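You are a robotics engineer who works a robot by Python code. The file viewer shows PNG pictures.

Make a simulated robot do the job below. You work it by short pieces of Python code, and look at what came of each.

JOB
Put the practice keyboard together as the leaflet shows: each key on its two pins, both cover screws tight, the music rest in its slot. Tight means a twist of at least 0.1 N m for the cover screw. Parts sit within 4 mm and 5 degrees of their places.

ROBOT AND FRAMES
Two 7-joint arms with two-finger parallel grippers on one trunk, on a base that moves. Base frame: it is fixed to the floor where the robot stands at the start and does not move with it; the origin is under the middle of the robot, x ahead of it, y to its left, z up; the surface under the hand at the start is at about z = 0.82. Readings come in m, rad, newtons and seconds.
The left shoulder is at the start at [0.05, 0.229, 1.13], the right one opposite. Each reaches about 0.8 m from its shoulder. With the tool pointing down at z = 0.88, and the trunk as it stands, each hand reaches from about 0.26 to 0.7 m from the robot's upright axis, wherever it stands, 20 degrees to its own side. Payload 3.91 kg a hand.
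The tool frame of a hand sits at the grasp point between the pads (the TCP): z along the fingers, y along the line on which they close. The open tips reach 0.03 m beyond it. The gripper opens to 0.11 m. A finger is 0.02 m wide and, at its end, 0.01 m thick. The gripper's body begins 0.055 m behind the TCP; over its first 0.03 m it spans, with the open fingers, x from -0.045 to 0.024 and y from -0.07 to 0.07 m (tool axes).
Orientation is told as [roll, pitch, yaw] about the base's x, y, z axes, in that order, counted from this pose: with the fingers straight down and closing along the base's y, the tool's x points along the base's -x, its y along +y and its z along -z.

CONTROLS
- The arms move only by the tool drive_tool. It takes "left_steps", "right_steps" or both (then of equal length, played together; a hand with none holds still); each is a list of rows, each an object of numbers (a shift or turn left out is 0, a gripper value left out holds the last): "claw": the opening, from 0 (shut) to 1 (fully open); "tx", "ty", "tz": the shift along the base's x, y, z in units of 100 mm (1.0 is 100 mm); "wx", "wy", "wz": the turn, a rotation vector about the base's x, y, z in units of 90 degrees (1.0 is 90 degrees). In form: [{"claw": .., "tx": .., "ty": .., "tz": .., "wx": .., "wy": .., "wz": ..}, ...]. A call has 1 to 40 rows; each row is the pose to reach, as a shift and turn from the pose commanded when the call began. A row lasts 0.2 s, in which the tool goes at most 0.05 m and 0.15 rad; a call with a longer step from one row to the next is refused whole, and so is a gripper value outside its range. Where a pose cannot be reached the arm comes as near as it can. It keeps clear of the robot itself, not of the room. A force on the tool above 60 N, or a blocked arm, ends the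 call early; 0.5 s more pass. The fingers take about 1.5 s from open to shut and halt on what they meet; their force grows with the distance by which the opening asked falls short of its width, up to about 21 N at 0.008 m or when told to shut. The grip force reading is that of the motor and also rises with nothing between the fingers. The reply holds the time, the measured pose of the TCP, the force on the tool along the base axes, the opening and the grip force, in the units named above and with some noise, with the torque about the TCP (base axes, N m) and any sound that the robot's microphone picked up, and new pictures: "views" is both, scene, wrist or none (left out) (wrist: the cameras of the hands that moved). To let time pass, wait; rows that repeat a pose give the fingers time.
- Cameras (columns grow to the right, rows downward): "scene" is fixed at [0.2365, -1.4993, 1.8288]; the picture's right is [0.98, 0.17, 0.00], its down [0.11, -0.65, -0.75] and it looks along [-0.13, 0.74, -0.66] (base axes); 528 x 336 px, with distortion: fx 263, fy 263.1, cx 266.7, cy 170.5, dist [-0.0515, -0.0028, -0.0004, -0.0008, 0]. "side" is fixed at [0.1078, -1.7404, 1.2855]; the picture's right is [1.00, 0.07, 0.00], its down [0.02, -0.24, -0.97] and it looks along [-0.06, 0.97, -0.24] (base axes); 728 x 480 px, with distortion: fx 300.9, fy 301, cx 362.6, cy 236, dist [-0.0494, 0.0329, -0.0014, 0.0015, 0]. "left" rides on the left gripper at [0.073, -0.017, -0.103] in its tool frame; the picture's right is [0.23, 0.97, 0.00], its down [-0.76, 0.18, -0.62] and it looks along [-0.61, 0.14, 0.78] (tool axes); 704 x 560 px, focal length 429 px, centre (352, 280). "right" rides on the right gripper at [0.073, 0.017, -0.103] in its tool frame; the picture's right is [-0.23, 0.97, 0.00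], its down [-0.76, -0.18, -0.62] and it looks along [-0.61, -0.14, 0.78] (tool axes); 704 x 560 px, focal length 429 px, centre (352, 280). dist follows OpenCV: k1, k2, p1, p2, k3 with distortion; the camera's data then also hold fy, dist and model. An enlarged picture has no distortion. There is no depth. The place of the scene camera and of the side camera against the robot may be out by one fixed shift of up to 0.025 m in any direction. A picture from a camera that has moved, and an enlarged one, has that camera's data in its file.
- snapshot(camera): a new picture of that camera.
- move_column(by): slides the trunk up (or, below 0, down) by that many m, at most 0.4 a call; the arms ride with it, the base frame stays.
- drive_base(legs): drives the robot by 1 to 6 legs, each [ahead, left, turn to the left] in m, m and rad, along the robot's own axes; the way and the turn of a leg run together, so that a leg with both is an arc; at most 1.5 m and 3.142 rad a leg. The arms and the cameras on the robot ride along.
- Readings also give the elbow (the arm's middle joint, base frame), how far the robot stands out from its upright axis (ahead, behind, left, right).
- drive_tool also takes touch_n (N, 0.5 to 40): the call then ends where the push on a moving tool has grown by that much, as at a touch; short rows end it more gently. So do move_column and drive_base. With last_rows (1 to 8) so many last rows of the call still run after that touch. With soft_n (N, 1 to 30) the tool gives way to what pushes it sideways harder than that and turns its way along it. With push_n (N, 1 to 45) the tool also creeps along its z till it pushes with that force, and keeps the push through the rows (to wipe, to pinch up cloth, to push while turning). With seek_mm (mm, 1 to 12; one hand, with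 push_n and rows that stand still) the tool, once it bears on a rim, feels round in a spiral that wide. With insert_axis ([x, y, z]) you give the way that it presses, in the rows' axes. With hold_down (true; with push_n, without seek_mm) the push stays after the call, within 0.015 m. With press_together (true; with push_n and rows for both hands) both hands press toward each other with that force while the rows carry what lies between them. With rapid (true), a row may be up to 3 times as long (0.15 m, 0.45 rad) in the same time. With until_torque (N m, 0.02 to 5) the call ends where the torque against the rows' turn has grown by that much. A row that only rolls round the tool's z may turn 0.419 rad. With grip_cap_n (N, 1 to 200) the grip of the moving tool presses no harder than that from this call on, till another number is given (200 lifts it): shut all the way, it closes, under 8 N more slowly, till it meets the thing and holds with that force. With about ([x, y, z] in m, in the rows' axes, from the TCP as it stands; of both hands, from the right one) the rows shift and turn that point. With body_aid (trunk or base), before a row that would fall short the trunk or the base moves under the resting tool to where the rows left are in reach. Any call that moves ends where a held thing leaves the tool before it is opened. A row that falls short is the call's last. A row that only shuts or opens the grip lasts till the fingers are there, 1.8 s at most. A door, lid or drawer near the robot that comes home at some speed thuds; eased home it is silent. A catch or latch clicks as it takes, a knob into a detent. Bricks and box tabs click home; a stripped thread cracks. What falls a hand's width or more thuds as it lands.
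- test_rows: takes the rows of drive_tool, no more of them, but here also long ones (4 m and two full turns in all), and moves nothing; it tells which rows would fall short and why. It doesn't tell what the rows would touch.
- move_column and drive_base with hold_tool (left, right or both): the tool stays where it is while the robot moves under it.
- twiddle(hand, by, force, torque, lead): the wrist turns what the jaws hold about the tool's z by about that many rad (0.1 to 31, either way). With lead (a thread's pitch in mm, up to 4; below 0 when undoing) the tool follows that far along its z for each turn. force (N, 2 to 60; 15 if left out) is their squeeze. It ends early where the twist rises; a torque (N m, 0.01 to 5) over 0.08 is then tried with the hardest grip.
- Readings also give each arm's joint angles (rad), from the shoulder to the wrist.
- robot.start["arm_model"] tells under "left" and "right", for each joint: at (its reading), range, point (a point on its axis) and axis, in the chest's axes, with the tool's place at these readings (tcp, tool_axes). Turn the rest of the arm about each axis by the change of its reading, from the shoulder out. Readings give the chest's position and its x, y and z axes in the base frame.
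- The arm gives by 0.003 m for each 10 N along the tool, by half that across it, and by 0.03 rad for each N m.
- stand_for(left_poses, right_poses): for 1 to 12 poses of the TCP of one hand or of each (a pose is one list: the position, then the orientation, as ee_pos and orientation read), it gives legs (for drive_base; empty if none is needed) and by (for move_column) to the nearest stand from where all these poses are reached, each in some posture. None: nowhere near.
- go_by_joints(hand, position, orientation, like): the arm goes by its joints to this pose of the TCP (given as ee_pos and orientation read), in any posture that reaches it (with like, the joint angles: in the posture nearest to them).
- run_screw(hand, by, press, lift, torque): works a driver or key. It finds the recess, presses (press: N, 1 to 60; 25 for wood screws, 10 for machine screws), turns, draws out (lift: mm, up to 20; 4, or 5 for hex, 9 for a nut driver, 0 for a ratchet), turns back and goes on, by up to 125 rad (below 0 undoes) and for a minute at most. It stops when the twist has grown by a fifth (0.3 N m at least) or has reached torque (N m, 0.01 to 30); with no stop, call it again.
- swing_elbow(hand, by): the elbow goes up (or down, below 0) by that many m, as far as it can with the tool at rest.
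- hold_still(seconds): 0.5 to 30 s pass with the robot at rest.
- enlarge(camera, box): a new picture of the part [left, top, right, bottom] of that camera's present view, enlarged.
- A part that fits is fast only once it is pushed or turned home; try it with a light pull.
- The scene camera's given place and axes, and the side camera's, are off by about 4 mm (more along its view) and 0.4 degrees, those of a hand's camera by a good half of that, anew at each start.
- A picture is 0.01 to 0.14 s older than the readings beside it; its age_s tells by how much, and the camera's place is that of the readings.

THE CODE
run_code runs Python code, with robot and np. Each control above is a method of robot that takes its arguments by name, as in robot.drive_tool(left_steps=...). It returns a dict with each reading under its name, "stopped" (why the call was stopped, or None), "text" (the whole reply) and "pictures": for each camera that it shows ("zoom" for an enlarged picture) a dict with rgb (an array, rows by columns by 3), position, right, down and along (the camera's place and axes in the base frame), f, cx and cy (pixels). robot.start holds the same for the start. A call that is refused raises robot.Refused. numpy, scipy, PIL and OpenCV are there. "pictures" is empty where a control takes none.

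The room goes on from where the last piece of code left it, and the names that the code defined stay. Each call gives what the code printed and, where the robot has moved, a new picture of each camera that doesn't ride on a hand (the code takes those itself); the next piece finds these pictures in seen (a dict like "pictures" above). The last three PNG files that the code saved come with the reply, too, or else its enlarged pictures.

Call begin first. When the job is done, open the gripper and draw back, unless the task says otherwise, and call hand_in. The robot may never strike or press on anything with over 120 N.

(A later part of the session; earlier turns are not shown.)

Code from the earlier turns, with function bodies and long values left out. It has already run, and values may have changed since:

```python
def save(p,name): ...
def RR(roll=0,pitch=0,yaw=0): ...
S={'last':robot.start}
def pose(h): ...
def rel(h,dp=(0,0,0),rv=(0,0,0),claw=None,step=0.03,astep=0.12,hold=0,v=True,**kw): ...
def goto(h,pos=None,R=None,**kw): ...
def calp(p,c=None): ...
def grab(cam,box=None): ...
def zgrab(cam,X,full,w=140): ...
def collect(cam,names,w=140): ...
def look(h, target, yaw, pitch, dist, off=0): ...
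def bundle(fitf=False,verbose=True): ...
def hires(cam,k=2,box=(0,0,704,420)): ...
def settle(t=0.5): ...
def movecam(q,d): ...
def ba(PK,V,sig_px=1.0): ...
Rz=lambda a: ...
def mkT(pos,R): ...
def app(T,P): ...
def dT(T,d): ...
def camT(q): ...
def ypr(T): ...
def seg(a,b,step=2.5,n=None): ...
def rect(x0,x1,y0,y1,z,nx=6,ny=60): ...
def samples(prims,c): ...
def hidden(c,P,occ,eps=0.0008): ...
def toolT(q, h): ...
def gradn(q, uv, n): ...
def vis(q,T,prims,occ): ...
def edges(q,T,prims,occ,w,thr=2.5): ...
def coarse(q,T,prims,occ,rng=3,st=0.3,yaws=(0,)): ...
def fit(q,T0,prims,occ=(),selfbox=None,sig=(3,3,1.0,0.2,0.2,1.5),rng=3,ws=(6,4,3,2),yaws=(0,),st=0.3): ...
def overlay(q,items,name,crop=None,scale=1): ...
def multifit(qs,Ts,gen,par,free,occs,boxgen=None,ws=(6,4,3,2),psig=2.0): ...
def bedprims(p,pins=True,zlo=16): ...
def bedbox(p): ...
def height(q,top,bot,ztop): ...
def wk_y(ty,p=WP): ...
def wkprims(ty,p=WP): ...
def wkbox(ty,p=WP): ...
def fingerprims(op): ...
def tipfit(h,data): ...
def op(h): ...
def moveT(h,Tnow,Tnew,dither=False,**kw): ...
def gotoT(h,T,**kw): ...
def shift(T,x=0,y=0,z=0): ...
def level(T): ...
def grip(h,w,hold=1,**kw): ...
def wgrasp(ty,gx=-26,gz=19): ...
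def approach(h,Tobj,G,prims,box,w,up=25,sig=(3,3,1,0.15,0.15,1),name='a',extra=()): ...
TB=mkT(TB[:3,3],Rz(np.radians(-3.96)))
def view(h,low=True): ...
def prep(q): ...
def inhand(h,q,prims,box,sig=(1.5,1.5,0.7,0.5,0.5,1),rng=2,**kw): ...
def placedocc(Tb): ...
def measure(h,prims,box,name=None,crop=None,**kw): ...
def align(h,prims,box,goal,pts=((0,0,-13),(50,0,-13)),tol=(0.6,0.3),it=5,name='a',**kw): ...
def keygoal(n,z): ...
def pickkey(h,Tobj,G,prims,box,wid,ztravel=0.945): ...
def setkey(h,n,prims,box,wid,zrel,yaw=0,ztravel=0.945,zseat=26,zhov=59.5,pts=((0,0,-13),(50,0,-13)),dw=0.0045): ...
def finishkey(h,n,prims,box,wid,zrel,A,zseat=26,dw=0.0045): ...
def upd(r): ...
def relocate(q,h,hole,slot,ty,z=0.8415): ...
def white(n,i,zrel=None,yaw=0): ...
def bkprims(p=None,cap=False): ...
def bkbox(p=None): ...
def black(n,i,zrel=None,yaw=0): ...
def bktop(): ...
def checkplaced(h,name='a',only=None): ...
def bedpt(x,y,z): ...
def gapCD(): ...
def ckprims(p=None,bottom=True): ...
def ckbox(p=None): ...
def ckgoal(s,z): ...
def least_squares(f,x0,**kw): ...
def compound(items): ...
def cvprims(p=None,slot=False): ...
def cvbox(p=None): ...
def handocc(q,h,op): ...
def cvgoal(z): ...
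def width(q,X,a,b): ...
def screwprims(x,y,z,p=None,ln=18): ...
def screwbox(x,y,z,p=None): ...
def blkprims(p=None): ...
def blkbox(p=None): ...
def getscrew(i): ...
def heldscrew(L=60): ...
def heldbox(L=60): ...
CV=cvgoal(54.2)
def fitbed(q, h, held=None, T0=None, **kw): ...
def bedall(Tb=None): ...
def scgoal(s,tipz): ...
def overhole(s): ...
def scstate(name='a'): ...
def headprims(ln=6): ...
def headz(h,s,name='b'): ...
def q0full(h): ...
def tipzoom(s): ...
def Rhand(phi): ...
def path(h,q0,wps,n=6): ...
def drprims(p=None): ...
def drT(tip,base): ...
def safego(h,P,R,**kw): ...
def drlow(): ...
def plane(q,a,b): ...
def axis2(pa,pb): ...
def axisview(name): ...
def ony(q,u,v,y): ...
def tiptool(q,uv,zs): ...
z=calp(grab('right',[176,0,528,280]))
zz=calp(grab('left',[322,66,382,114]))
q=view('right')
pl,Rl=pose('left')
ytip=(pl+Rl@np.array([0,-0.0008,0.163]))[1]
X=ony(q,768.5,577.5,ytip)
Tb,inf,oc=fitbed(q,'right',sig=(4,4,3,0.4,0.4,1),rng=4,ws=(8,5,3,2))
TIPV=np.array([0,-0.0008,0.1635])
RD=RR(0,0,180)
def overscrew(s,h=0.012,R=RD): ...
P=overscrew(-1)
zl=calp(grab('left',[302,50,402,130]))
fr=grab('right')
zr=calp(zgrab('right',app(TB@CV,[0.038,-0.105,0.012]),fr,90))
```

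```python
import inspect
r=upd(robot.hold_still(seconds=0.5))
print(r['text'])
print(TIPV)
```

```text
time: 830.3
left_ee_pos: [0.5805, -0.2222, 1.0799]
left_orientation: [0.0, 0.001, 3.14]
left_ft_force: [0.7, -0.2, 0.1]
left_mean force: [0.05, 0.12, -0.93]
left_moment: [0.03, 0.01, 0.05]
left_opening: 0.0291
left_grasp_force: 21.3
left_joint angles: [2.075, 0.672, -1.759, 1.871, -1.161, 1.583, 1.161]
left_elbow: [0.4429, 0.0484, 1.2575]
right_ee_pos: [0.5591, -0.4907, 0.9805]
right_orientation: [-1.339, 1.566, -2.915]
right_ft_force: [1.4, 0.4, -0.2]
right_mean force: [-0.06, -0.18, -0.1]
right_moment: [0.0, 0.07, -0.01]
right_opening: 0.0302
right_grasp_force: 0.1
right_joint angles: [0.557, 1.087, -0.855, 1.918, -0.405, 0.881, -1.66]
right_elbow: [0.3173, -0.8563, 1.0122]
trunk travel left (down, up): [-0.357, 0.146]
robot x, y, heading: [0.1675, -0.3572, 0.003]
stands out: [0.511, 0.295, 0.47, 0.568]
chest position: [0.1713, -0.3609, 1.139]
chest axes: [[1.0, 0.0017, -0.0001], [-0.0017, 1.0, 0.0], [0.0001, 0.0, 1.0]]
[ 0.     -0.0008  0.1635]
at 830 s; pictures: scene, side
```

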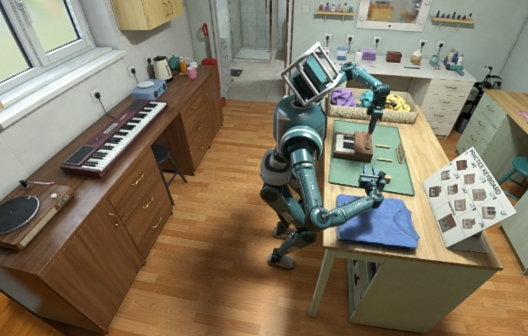

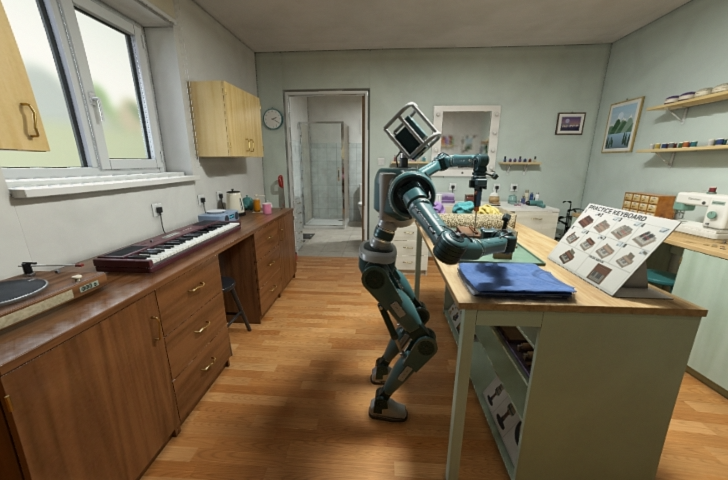

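```python
XS=lambda s,h=0.0085: app(TB@CV,[0.038,s*0.105,h])
print(XS(-1),XS(1),overscrew(-1),pose('left')[0])
fr=grab('right');save(fr,'r0.png')
zr=zgrab('right',XS(-1,0.015),fr,90);save(zr,'r1.png')
fl=grab('left')
zl=zgrab('left',XS(-1,0.015),fl,100);save(zl,'l1.png')
```

```text
[ 0.5798 -0.2187  0.9049] [ 0.5943 -0.0092  0.9049] [ 0.5798 -0.2195  1.0804] [ 0.5805 -0.2222  1.0799]
at 830 s; pictures: r0.png, r1.png, l1.png
```

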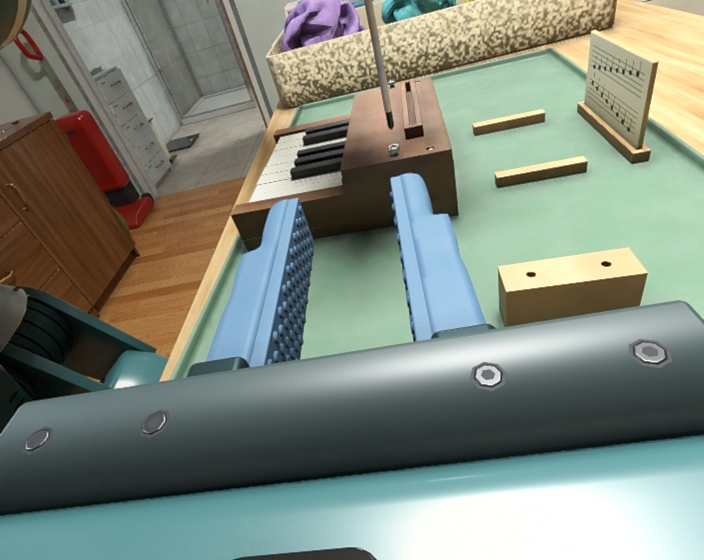

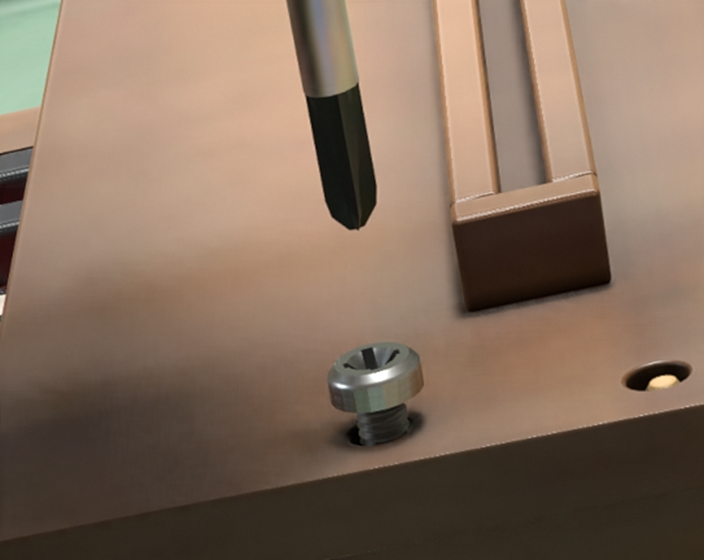

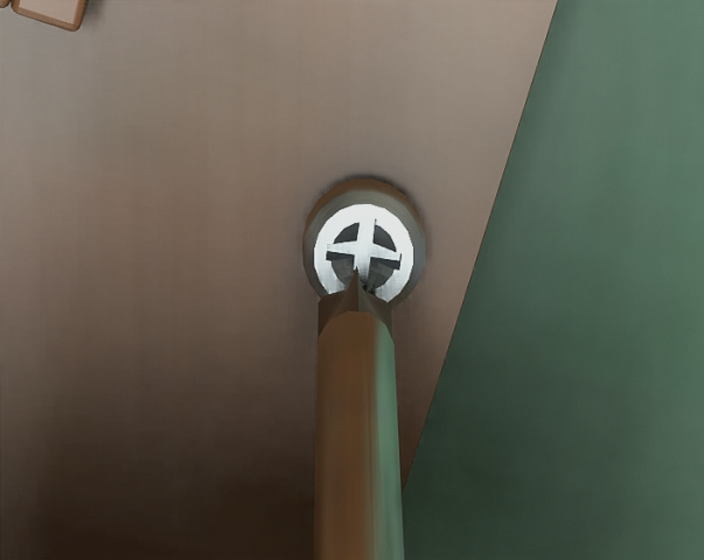

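```python
rel('left',(-0.0008,-0.0005,-0.008),step=0.004,hold=2)
settle()
zr=zgrab('right',XS(-1,0.015),grab('right'),90);save(zr,'r1.png')
zl=zgrab('left',XS(-1,0.012),grab('left'),100);save(zl,'l1.png')
print(pose('left')[0],ypr(toolT(calp(zl),'left')))
```

```text
l t=831.3 stop=None pos=[ 0.5802 -0.2217  1.0719] ori=[  0.     0.06 179.91] F=[-0.6, 0.6, -1.2] M=[-0.03, 0.0, -0.03] op=0.0291 g=21.5
[ 0.5802 -0.2217  1.0721] [ 579.84 -219.62 1072.33] rpy [179.94  -0.03  -0.22]
at 832 s; pictures: scene, side, r1.png, l1.png
```

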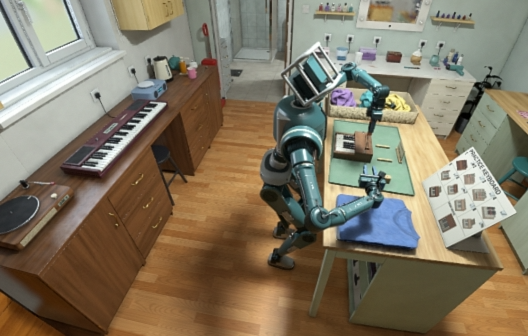

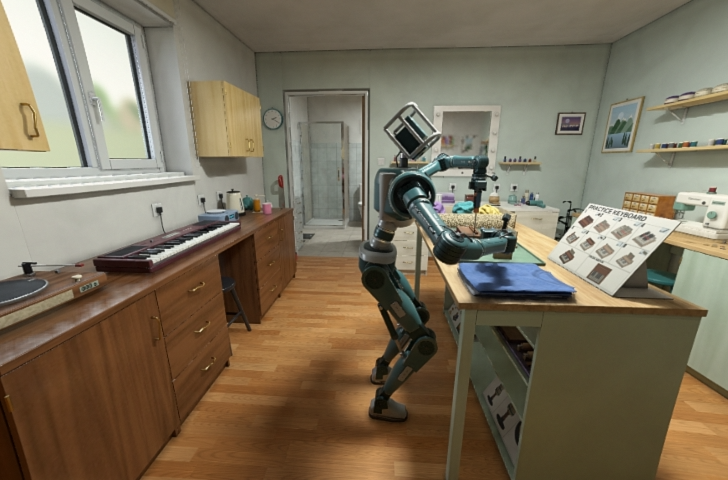

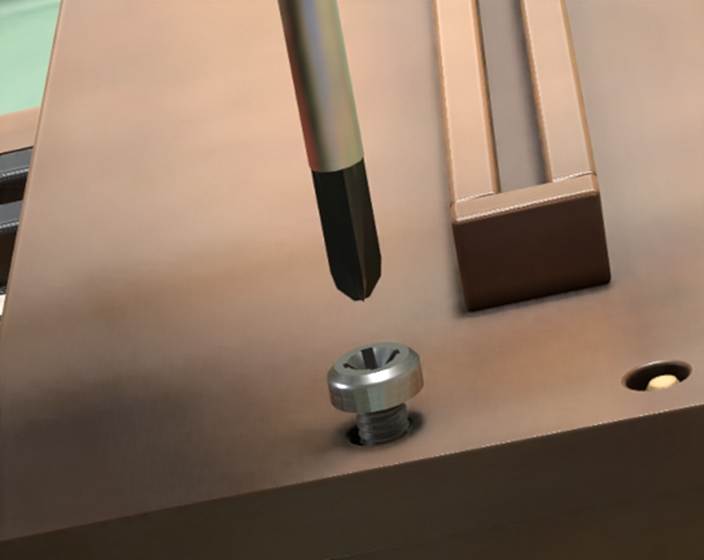

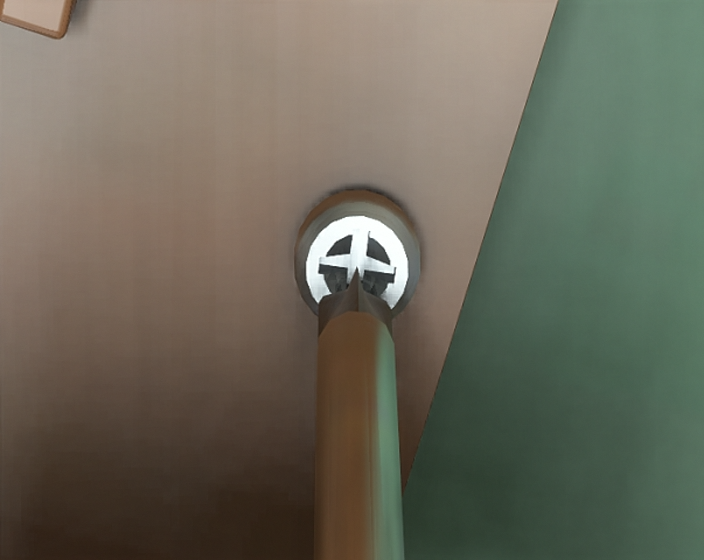

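```python
P0R=pose('left')[0].copy()
r=upd(robot.run_screw(hand='left',by=13,press=10,lift=4,torque=0.2))
print(r['text'])
zr=zgrab('right',XS(-1,0.015),grab('right'),90);save(zr,'r1.png')
zl=zgrab('left',XS(-1,0.008),grab('left'),100);save(zl,'l1.png')
```

```text
>> turned: 8.43
time: 886.7
left_ee_pos: [0.5799, -0.2183, 1.0658]
left_orientation: [0.001, 0.001, -0.508]
left_ft_force: [0.1, 0.5, -1.0]
left_moment: [-0.01, -0.03, 0.01]
left_opening: 0.0291
left_grasp_force: 21.6
left_joint angles: [1.693, 0.679, -1.34, 1.894, -1.377, 1.829, -2.4]
left_elbow: [0.4721, 0.0483, 1.1762]
right_ee_pos: [0.5591, -0.4907, 0.9807]
right_orientation: [-1.304, 1.567, -2.881]
right_ft_force: [0.8, -0.4, -0.1]
right_moment: [-0.02, -0.01, -0.01]
right_opening: 0.0302
right_grasp_force: 0.1
right_joint angles: [0.555, 1.086, -0.857, 1.916, -0.405, 0.881, -1.663]
right_elbow: [0.3166, -0.8535, 1.0095]
trunk travel left (down, up): [-0.359, 0.144]
robot x, y, heading: [0.1675, -0.3572, 0.003]
stands out: [0.459, 0.295, 0.473, 0.568]
chest position: [0.1709, -0.3598, 1.1392]
chest axes: [[1.0, 0.0017, 0.0], [-0.0017, 1.0, 0.0], [0.0, 0.0, 1.0]]
turned: 8.43
at 887 s; pictures: scene, side, r1.png, l1.png
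```

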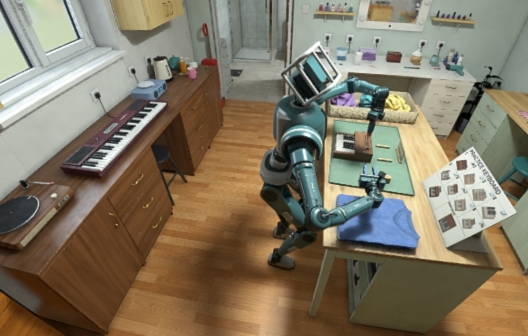

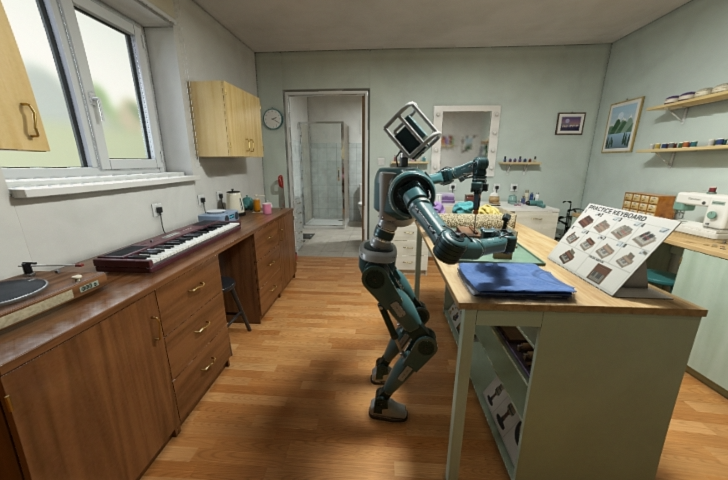

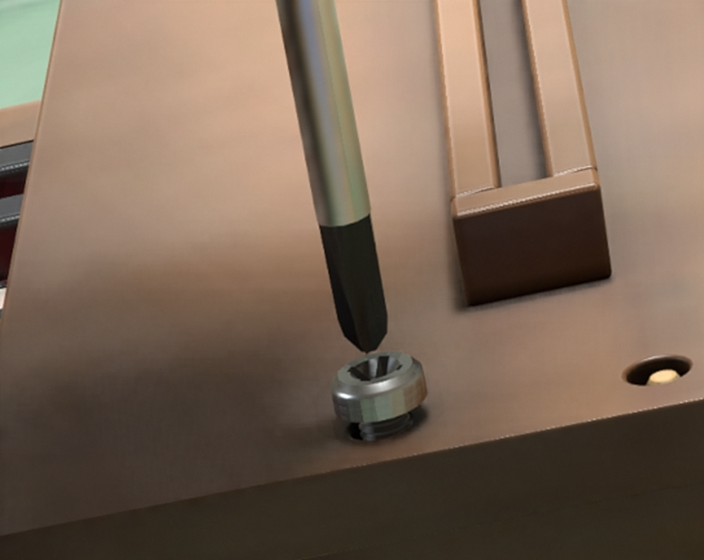

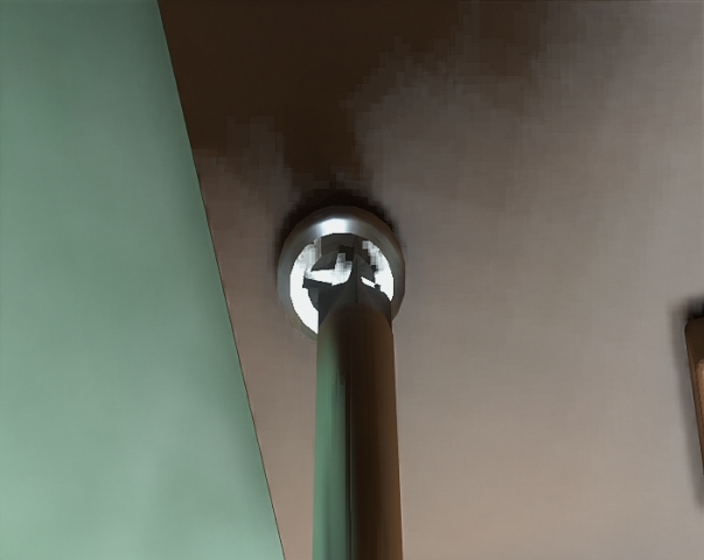

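```python
def lookscrew(s,h=0.008):
    zr=zgrab('right',XS(s,0.012),grab('right'),90 if s<0 else 60);save(zr,'r1.png')
    zl=zgrab('left',XS(s,h),grab('left'),100);save(zl,'l1.png')
    return zr,zl
def turnback(P,yaw=180):
    rel('left',(0,0,0.006),step=0.006,v=False)
    q7=S['last']['left_joint angles'][6]
    y=np.degrees(S['last']['left_orientation'][2]); d=(yaw-y)%360
    if q7+np.radians(d)>2.6: d-=360
    print('yaw now',y,'turn',d)
    rel('left',(0,0,0),(0,0,np.radians(d)),astep=0.14,v=False)
    goto('left',P+[0,0,0.003],RR(0,0,yaw),step=0.004,hold=1,v=False);settle()
    goto('left',P,RR(0,0,yaw),step=0.004,hold=2);settle()
turnback(P0R+[0,0,-0.002])
print(S['last']['left_joint angles'])
_=lookscrew(-1)
```

```text
yaw now -29.10625599264582 turn 209.10625599264583
l t=894.9 stop=None pos=[ 0.5814 -0.2214  1.0701] ori=[  0.52  -0.4  179.97] F=[0.0, 1.0, -0.3] M=[-0.02, 0.0, 0.03] op=0.0291 g=20.7
[2.035, 0.679, -1.751, 1.885, -1.189, 1.571, 1.169]
at 895 s; pictures: scene, side, r1.png, l1.png
```

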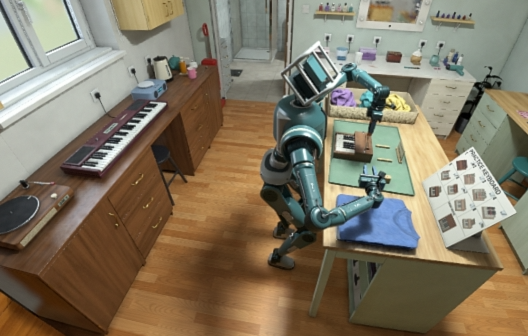

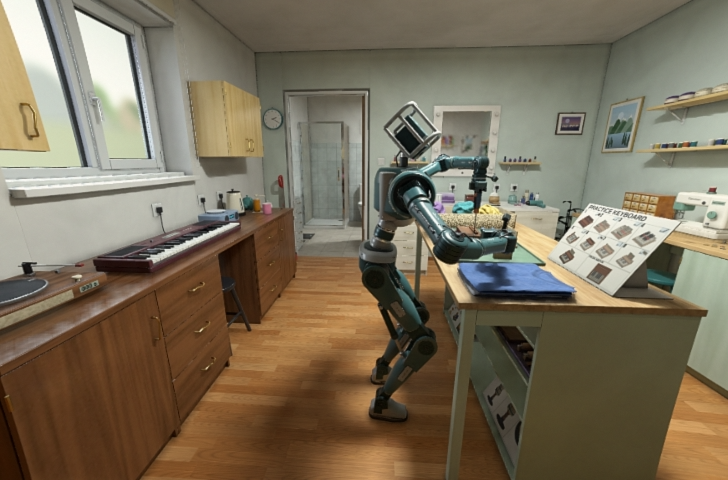

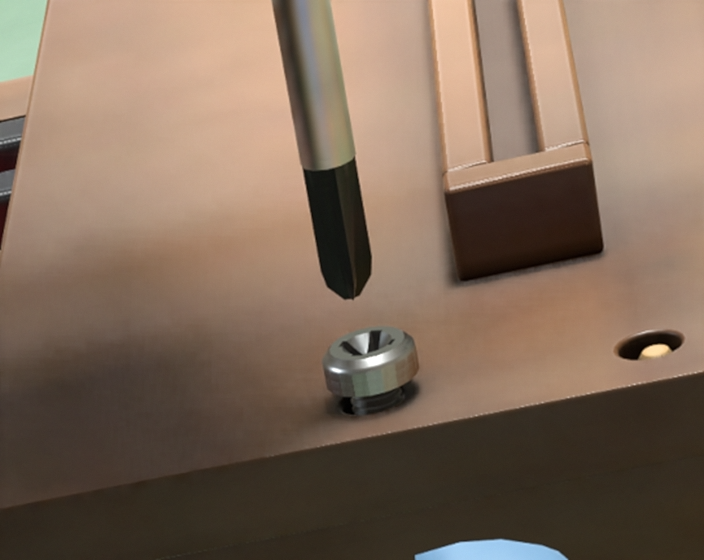

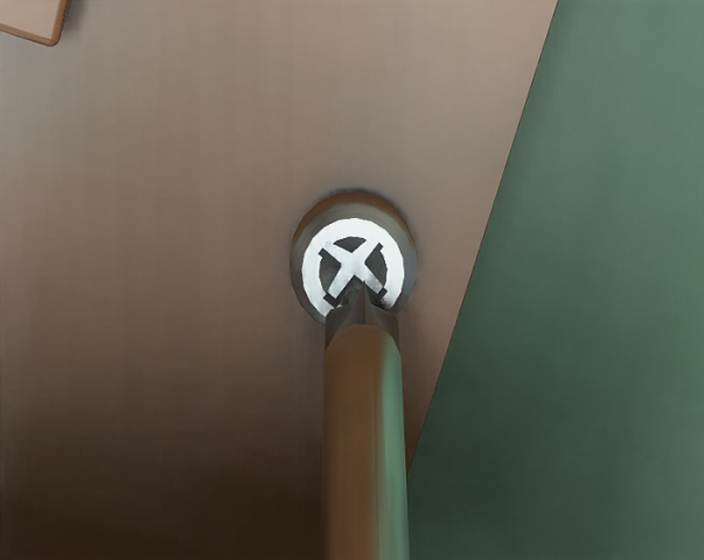

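```python
rel('left',(0.0008,0.0008,0.003),step=0.005,hold=1,v=False);rel('left',(0,0,-0.003),step=0.005,hold=2);settle()
zl=zgrab('left',XS(-1,0.008),grab('left'),100);save(zl,'l0.png')
r=upd(robot.run_screw(hand='left',by=30,press=10,lift=4,torque=0.2))
print(r['text'])
_=lookscrew(-1)
```

```text
l t=896.7 stop=None pos=[ 0.5824 -0.2202  1.0691] ori=[  0.52  -0.4  179.97] F=[0.2, 0.0, -0.2] M=[0.0, 0.01, -0.04] op=0.0291 g=20.4
   >> turned: 13.928
time: 945.1
left_ee_pos: [0.5796, -0.22, 1.0637]
left_orientation: [0.001, 0.0, -0.303]
left_ft_force: [-0.3, -0.1, -0.3]
left_moment: [0.01, -0.02, -0.01]
left_opening: 0.0291
left_grasp_force: 20.8
left_joint angles: [1.693, 0.682, -1.358, 1.906, -1.382, 1.81, -2.19]
left_elbow: [0.4702, 0.049, 1.1812]
right_ee_pos: [0.5591, -0.4907, 0.9806]
right_orientation: [-1.312, 1.566, -2.886]
right_ft_force: [0.4, 0.0, -0.4]
right_moment: [0.04, 0.04, -0.02]
right_opening: 0.0302
right_grasp_force: 0.2
right_joint angles: [0.548, 1.08, -0.859, 1.908, -0.407, 0.885, -1.674]
right_elbow: [0.316, -0.8555, 1.0129]
trunk travel left (down, up): [-0.364, 0.139]
robot x, y, heading: [0.1675, -0.3572, 0.003]
stands out: [0.457, 0.295, 0.473, 0.567]
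chest position: [0.1706, -0.3606, 1.1431]
chest axes: [[1.0, 0.0017, -0.0001], [-0.0017, 1.0, 0.0], [0.0001, 0.0, 1.0]]
turned: 13.928
at 945 s; pictures: scene, side, l0.png, r1.png, l1.png
```

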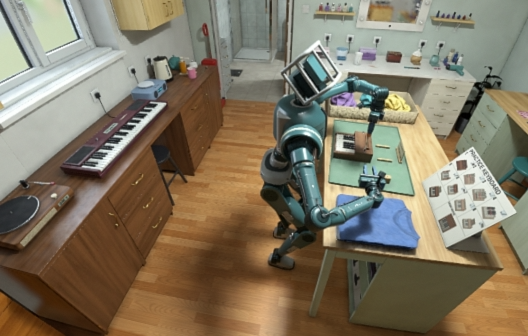

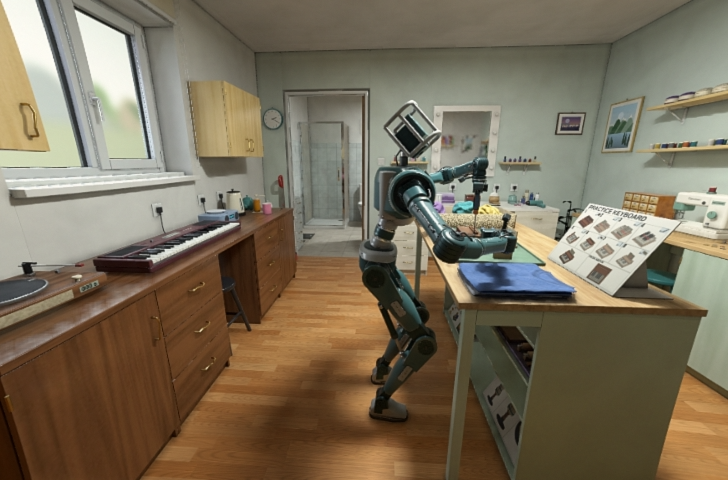

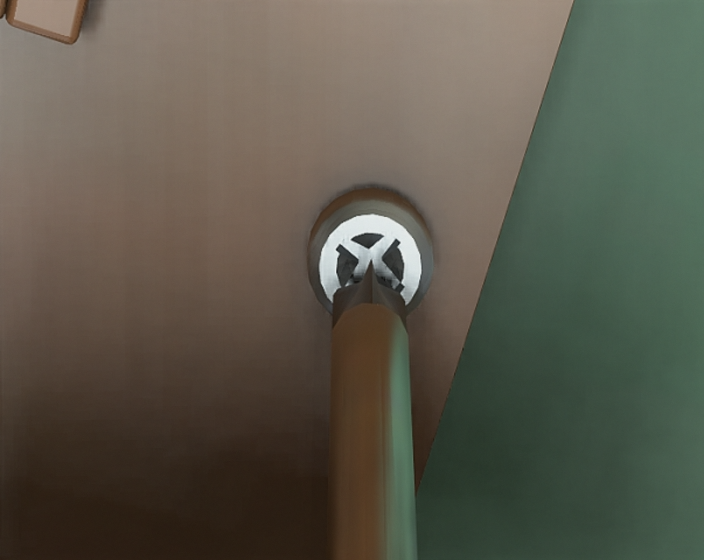

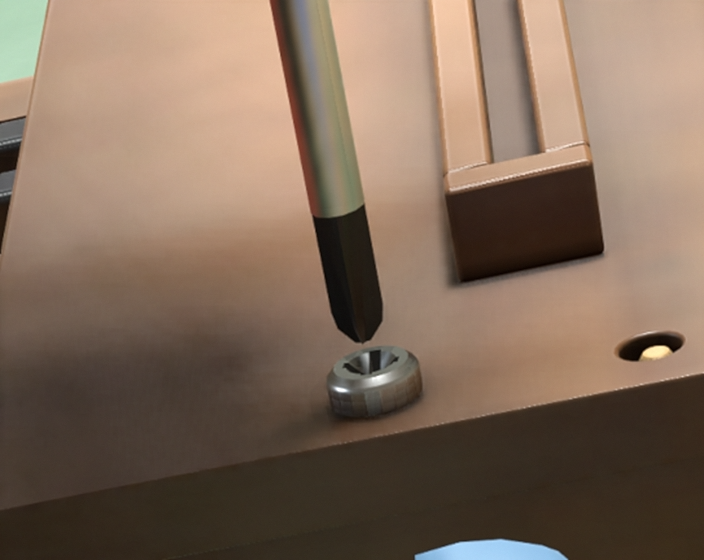

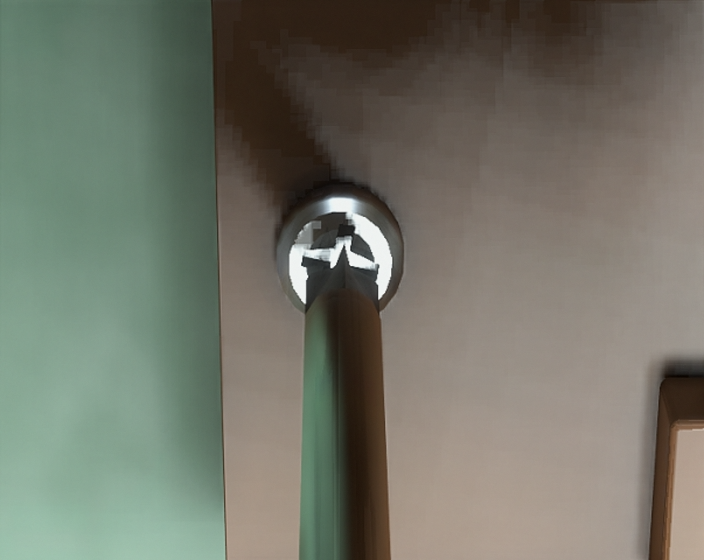

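```python
print(r['stopped'],[k for k in r.keys() if k.split('_')[0] not in('left','right')])
turnback(np.array([0.5812,-0.2208,1.0675]))
zl=zgrab('left',XS(-1,0.006),grab('left'),100);save(zl,'l0.png')
zr=zgrab('right',XS(-1,0.012),grab('right'),90);save(zr,'r1.png')
```

```text
None ['stopped', 'text', 'time', 'trunk travel left (down, up)', 'robot x, y, heading', 'stands out', 'chest position', 'chest axes', 'turned', 'pictures']
yaw now -17.417916971977025 turn 197.41791697197704
l t=952.6 stop=None pos=[ 0.5812 -0.2226  1.0681] ori=[  -0.23    0.   -179.85] F=[-0.1, 0.0, -0.2] M=[0.02, 0.0, -0.01] op=0.0291 g=21.4
at 953 s; pictures: scene, side, l0.png, r1.png
```

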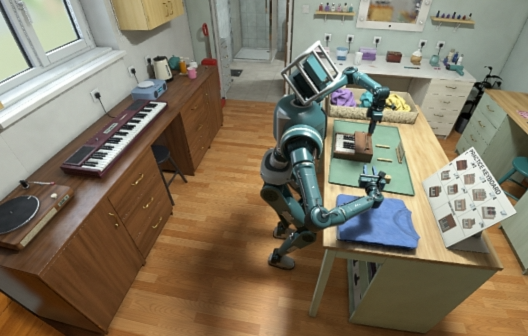

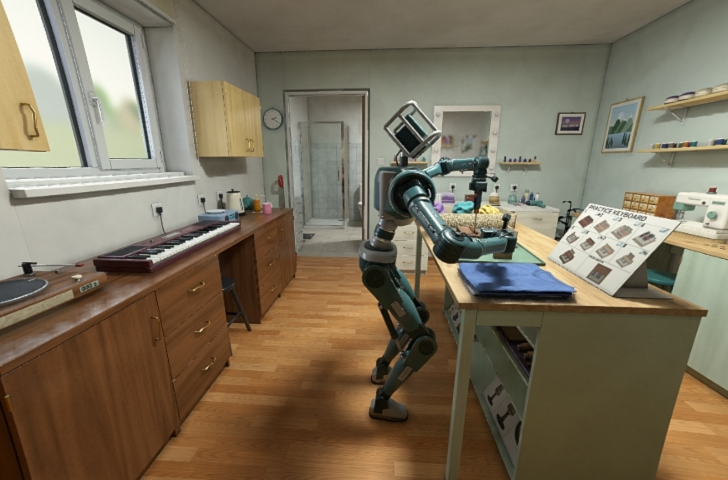

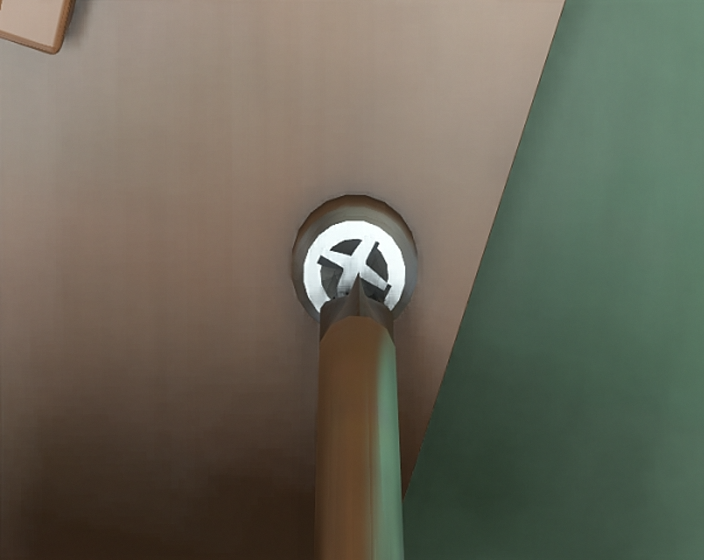

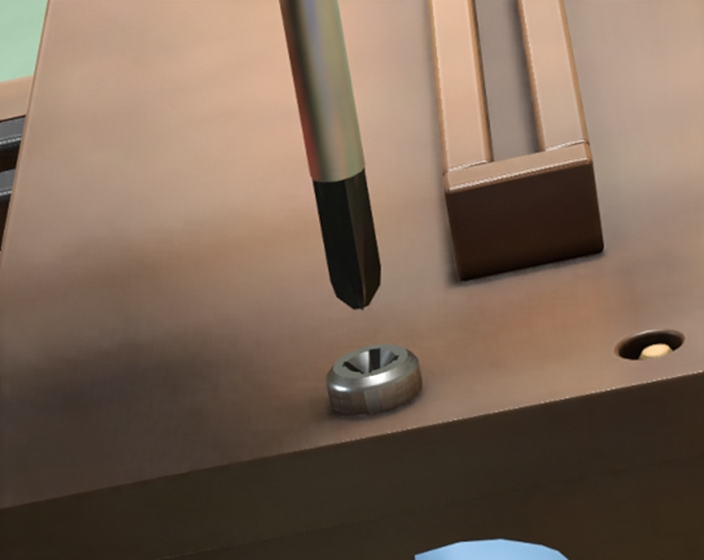

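```python
r=upd(robot.run_screw(hand='left',by=12,press=10,lift=4,torque=0.2))
print(r['text'],r['stopped'])
_=lookscrew(-1,0.006)
```

```text
>> turned: 4.52
time: 977.1
left_ee_pos: [0.5792, -0.2208, 1.058]
left_orientation: [-0.001, 0.011, 2.86]
left_ft_force: [-0.3, 0.0, 0.0]
left_moment: [0.01, -0.04, -0.03]
left_opening: 0.0291
left_grasp_force: 21.3
left_joint angles: [1.871, 0.7, -1.592, 1.918, -1.306, 1.649, 0.946]
left_elbow: [0.458, 0.0547, 1.2188]
right_ee_pos: [0.5591, -0.4908, 0.9805]
right_orientation: [-1.416, 1.565, -2.991]
right_ft_force: [0.8, 0.2, 0.5]
right_moment: [0.0, 0.0, 0.01]
right_opening: 0.0302
right_grasp_force: 0.1
right_joint angles: [0.55, 1.082, -0.859, 1.909, -0.407, 0.885, -1.672]
right_elbow: [0.316, -0.8555, 1.0129]
trunk travel left (down, up): [-0.364, 0.139]
robot x, y, heading: [0.1676, -0.3572, 0.003]
stands out: [0.509, 0.295, 0.472, 0.568]
chest position: [0.1707, -0.3598, 1.1434]
chest axes: [[1.0, 0.0017, 0.0], [-0.0017, 1.0, 0.0002], [0.0, -0.0002, 1.0]]
turned: 4.52
stopped: the twist has grown the twist has grown
at 977 s; pictures: scene, side, r1.png, l1.png
```

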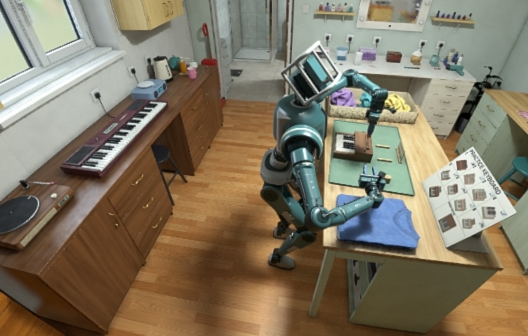

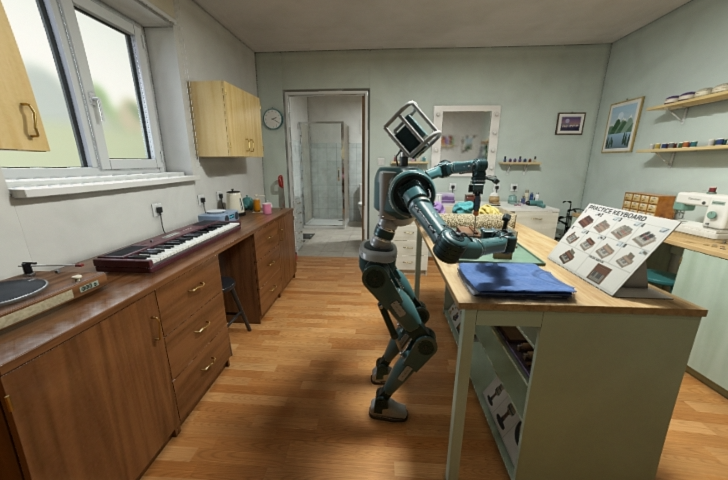

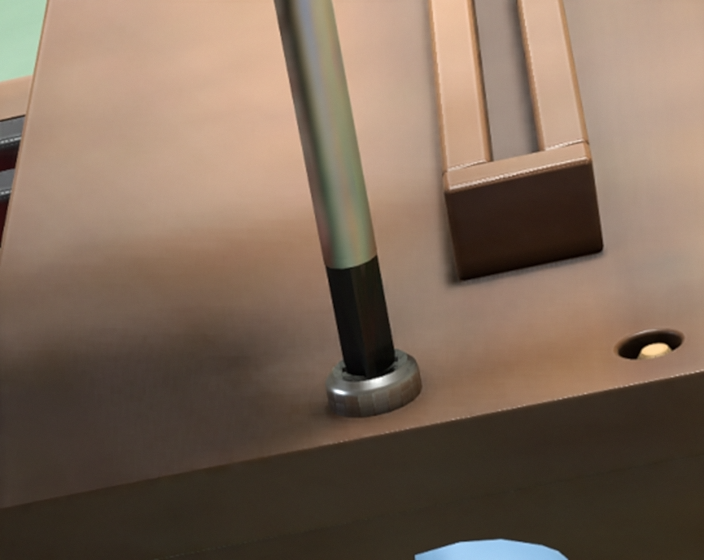

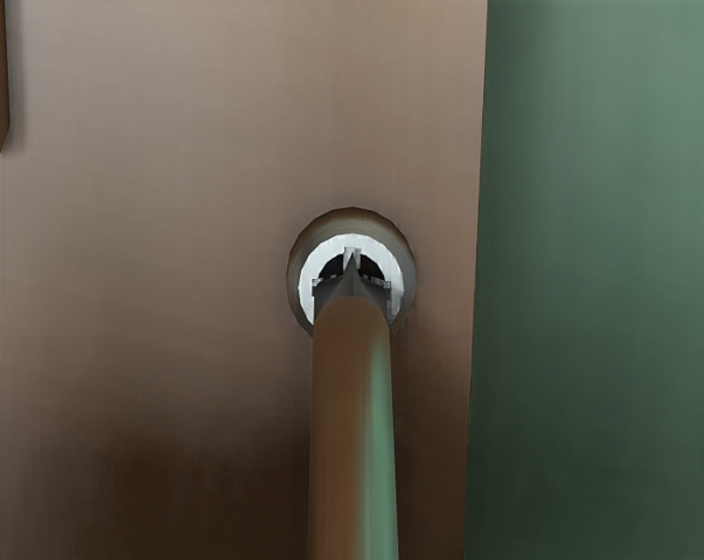

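```python
def wrench(n=6):
    F=[];M=[]
    for i in range(n):
        r=settle(0.5);F.append(r['left_mean force']);M.append(r['left_moment'])
    return np.mean(F,0).round(2),np.mean(M,0).round(3),round(float(np.std(np.array(M)[:,2])),3)
W0=wrench();print(W0)
rel('left',(0,0,-0.005),step=0.0005,touch_n=7)
print(wrench(),pose('left')[0])
```

```text
(array([0.23, 0.1 , 0.01]), array([ 0.01 , -0.007, -0.003]), 0.009)
   >> stopped in row 9 (left hand): the force on the tool changed by as much as was asked; the commanded pose now lies on the row's line, as far along as the tool got
l t=982.5 stop=stopped in row 9 (left hand): the force on the tool changed by as much as was asked; the commanded pose now lies on the row's line, as far along as the tool got pos=[ 0.5789 -0.2208  1.058 ] ori=[ -0.06   0.69 163.81] F=[0.0, 0.1, -0.6] M=[0.02, -0.01, -0.01] op=0.0291 g=21.1
(array([ 0.15,  0.19, -0.21]), array([ 0.017, -0.012,  0.005]), 0.024) [ 0.5789 -0.2208  1.058 ]
at 986 s; pictures: scene, side
```

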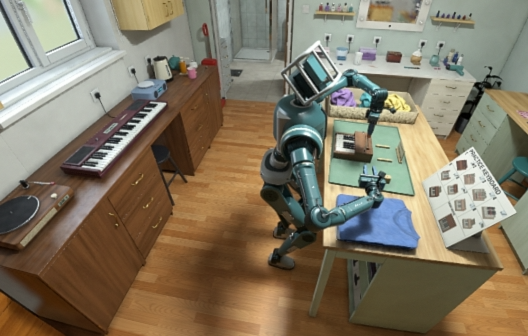

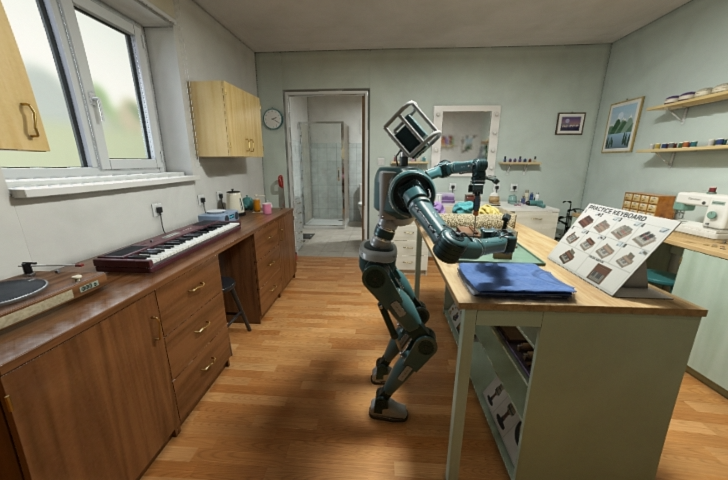

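```python
def twisttest(limit=0.16,maxturn=0.5):
    W0=wrench(6);print('free',W0)
    rel('left',(0,0,-0.004),step=0.001,hold=1,v=False)
    W=wrench(4);print('pressed',W)
    if W[0][2]<6:
        rel('left',(0,0,-0.0015),step=0.001,hold=1,v=False);W=wrench(4);print('pressed',W)
    tot=0;y0=S['last']['left_orientation'][2]
    zax=pose('left')[1][:,2]
    while tot<maxturn:
        rel('left',(0,0,0),zax*0.04,astep=0.02,v=False);tot+=0.04
        W=wrench(5);print(round(tot,2),'yaw',round(S['last']['left_orientation'][2]-y0,3),W)
        if abs(W[1][2])>=limit: break
    return tot
tt=twisttest()
_=lookscrew(-1,0.005)
```

```text
free (array([0.06, 0.13, 0.11]), array([ 0.023, -0.005, -0.003]), 0.024)
pressed (array([-0.24,  0.57,  8.49]), array([0.098, 0.04 , 0.003]), 0.024)
0.04 yaw -0.041 (array([-0.22,  0.54,  8.1 ]), array([0.048, 0.054, 0.028]), 0.037)
0.08 yaw -0.077 (array([-0.61,  0.67,  7.89]), array([0.08 , 0.08 , 0.092]), 0.029)
0.12 yaw -0.114 (array([-0.26,  0.54,  8.01]), array([0.1  , 0.092, 0.122]), 0.038)
0.16 yaw -0.155 (array([-0.63,  0.57,  7.95]), array([0.108, 0.086, 0.09 ]), 0.042)
0.2 yaw -0.2 (array([-0.49,  0.77,  8.15]), array([0.104, 0.064, 0.078]), 0.044)
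0.24 yaw -0.236 (array([-0.66,  0.53,  8.37]), array([0.096, 0.072, 0.108]), 0.02)
0.28 yaw -0.274 (array([-0.34,  0.16,  8.46]), array([0.066, 0.07 , 0.096]), 0.016)
0.32 yaw -0.311 (array([-0.31,  0.01,  8.33]), array([-0.012,  0.056,  0.146]), 0.029)
0.36 yaw -0.356 (array([-0.41, -0.06,  8.47]), array([0.004, 0.038, 0.164]), 0.026)
at 1022 s; pictures: scene, side, r1.png, l1.png
```

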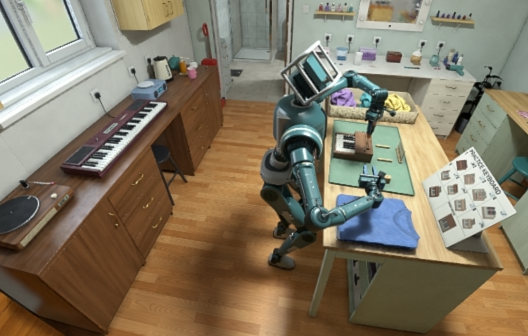

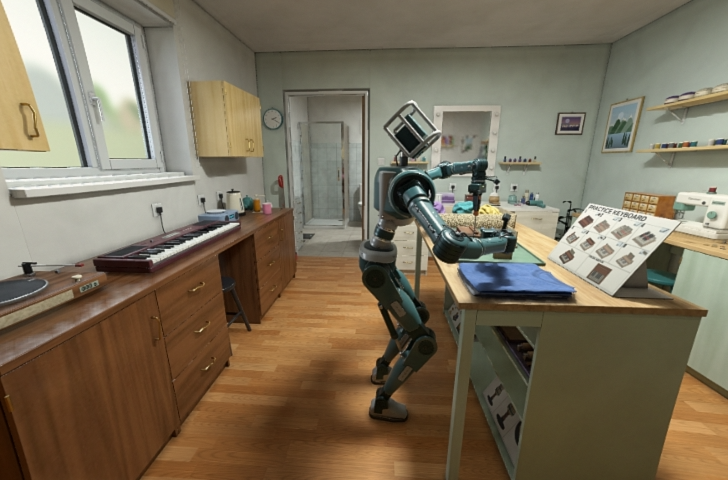

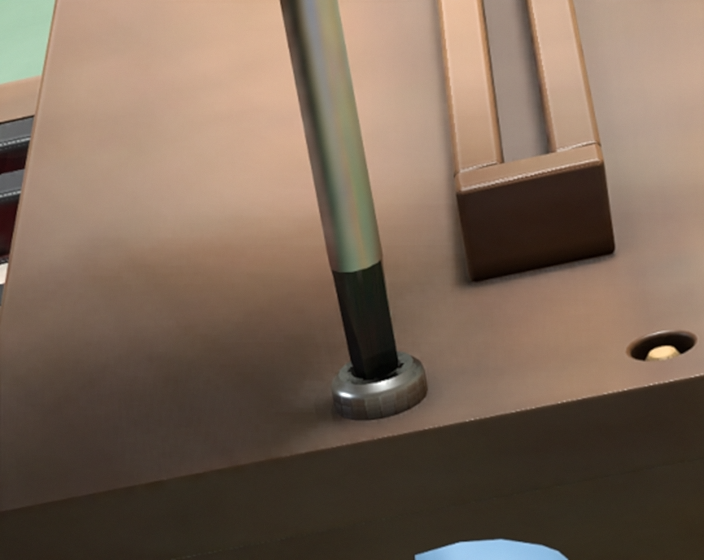

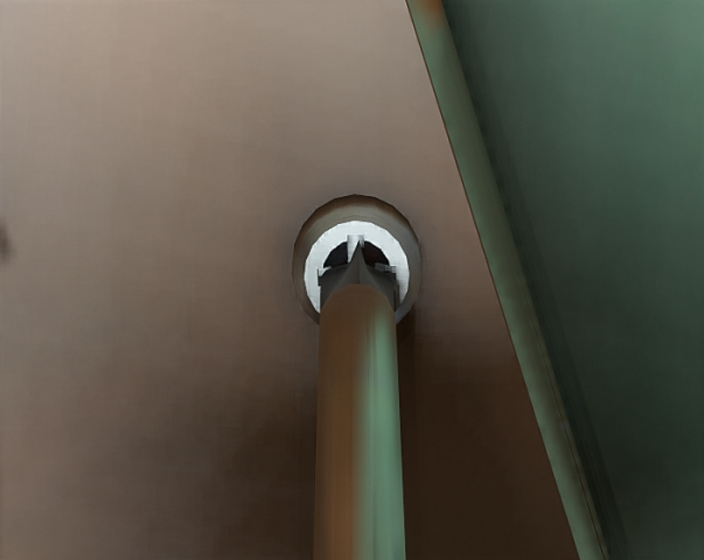

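```python
print(wrench(16))
zax=pose('left')[1][:,2]
for i in range(4):
    rel('left',(0,0,0),zax*0.03,astep=0.015,v=False)
    W=wrench(12);print(i,S['last']['left_orientation'],W)
    if W[1][2]>=0.19: break
_=lookscrew(-1,0.005)
```

```text
(array([-0.36,  0.05,  8.27]), array([0.002, 0.044, 0.132]), 0.027)
0 [-0.004, 0.012, 2.473] (array([ 0.23, -0.05,  7.9 ]), array([-0.008, -0.049,  0.119]), 0.037)
1 [-0.002, 0.016, 2.444] (array([-0.51,  0.03,  7.76]), array([-0.013,  0.074,  0.147]), 0.028)
2 [0.0, 0.011, 2.419] (array([-0.27,  0.02,  7.78]), array([-0.03 ,  0.04 ,  0.131]), 0.029)
3 [-0.004, 0.012, 2.389] (array([-0.43, -0.09,  7.56]), array([-0.042,  0.062,  0.112]), 0.035)
at 1057 s; pictures: scene, side, r1.png, l1.png
```

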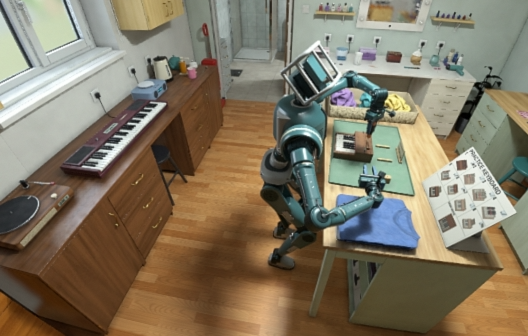

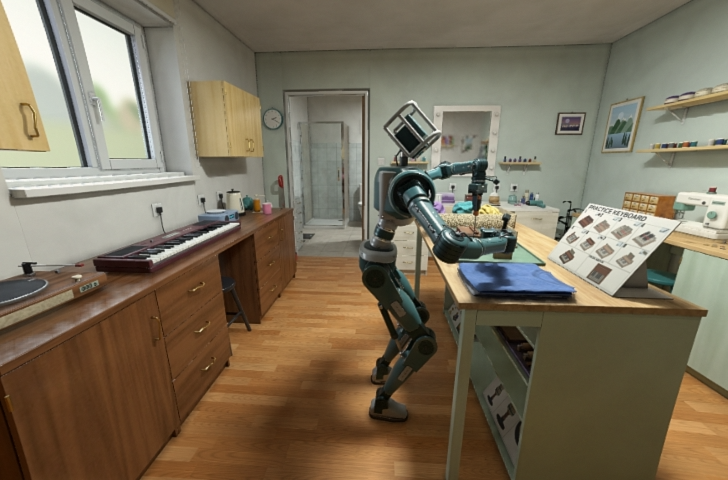

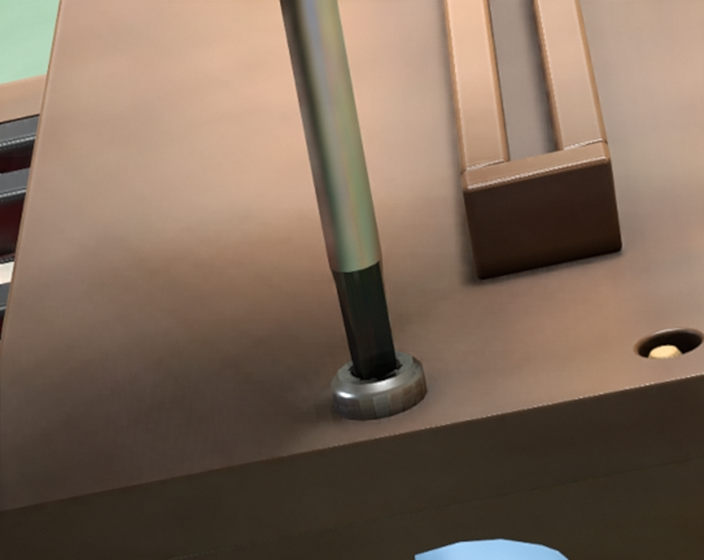

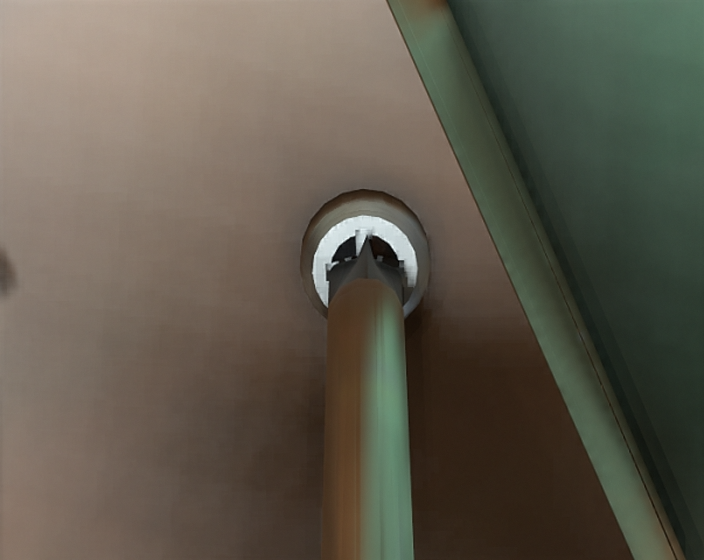

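```python
zax=pose('left')[1][:,2]
rel('left',(0,0,0),-zax*0.06,astep=0.03,v=False);print(wrench(4))
rel('left',(0,0,0.012),step=0.003);print(wrench(3))
rel('left',(0,0,0.02),step=0.01,v=False)
goto('left',None,RR(0,0,176));settle()
q=view('left');save(q,'l0.png')
fr=grab('right');z=grab('right',[220,60,480,267]);save(z,'r0.png')
z=zgrab('right',XS(-1,0.0),fr,90);save(z,'r1.png')
```

```text
(array([ 0.02, -0.28,  7.59]), array([-0.052,  0.04 , -0.02 ]), 0.021)
l t=1061.2 stop=None pos=[ 0.5805 -0.221   1.0649] ori=[ -0.06   0.23 139.86] F=[0.2, 0.1, -1.3] M=[0.01, -0.01, 0.0] op=0.0291 g=20.9
(array([ 0.18,  0.23, -0.95]), array([ 0.017, -0.007, -0.01 ]), 0.022)
l t=1065.2 stop=None pos=[ 0.5801 -0.2192  1.0864] ori=[  0.11   0.17 176.01] F=[0.4, -0.3, -1.1] M=[0.0, -0.01, 0.01] op=0.0291 g=20.9
at 1066 s; pictures: scene, side, l0.png, r0.png, r1.png
```

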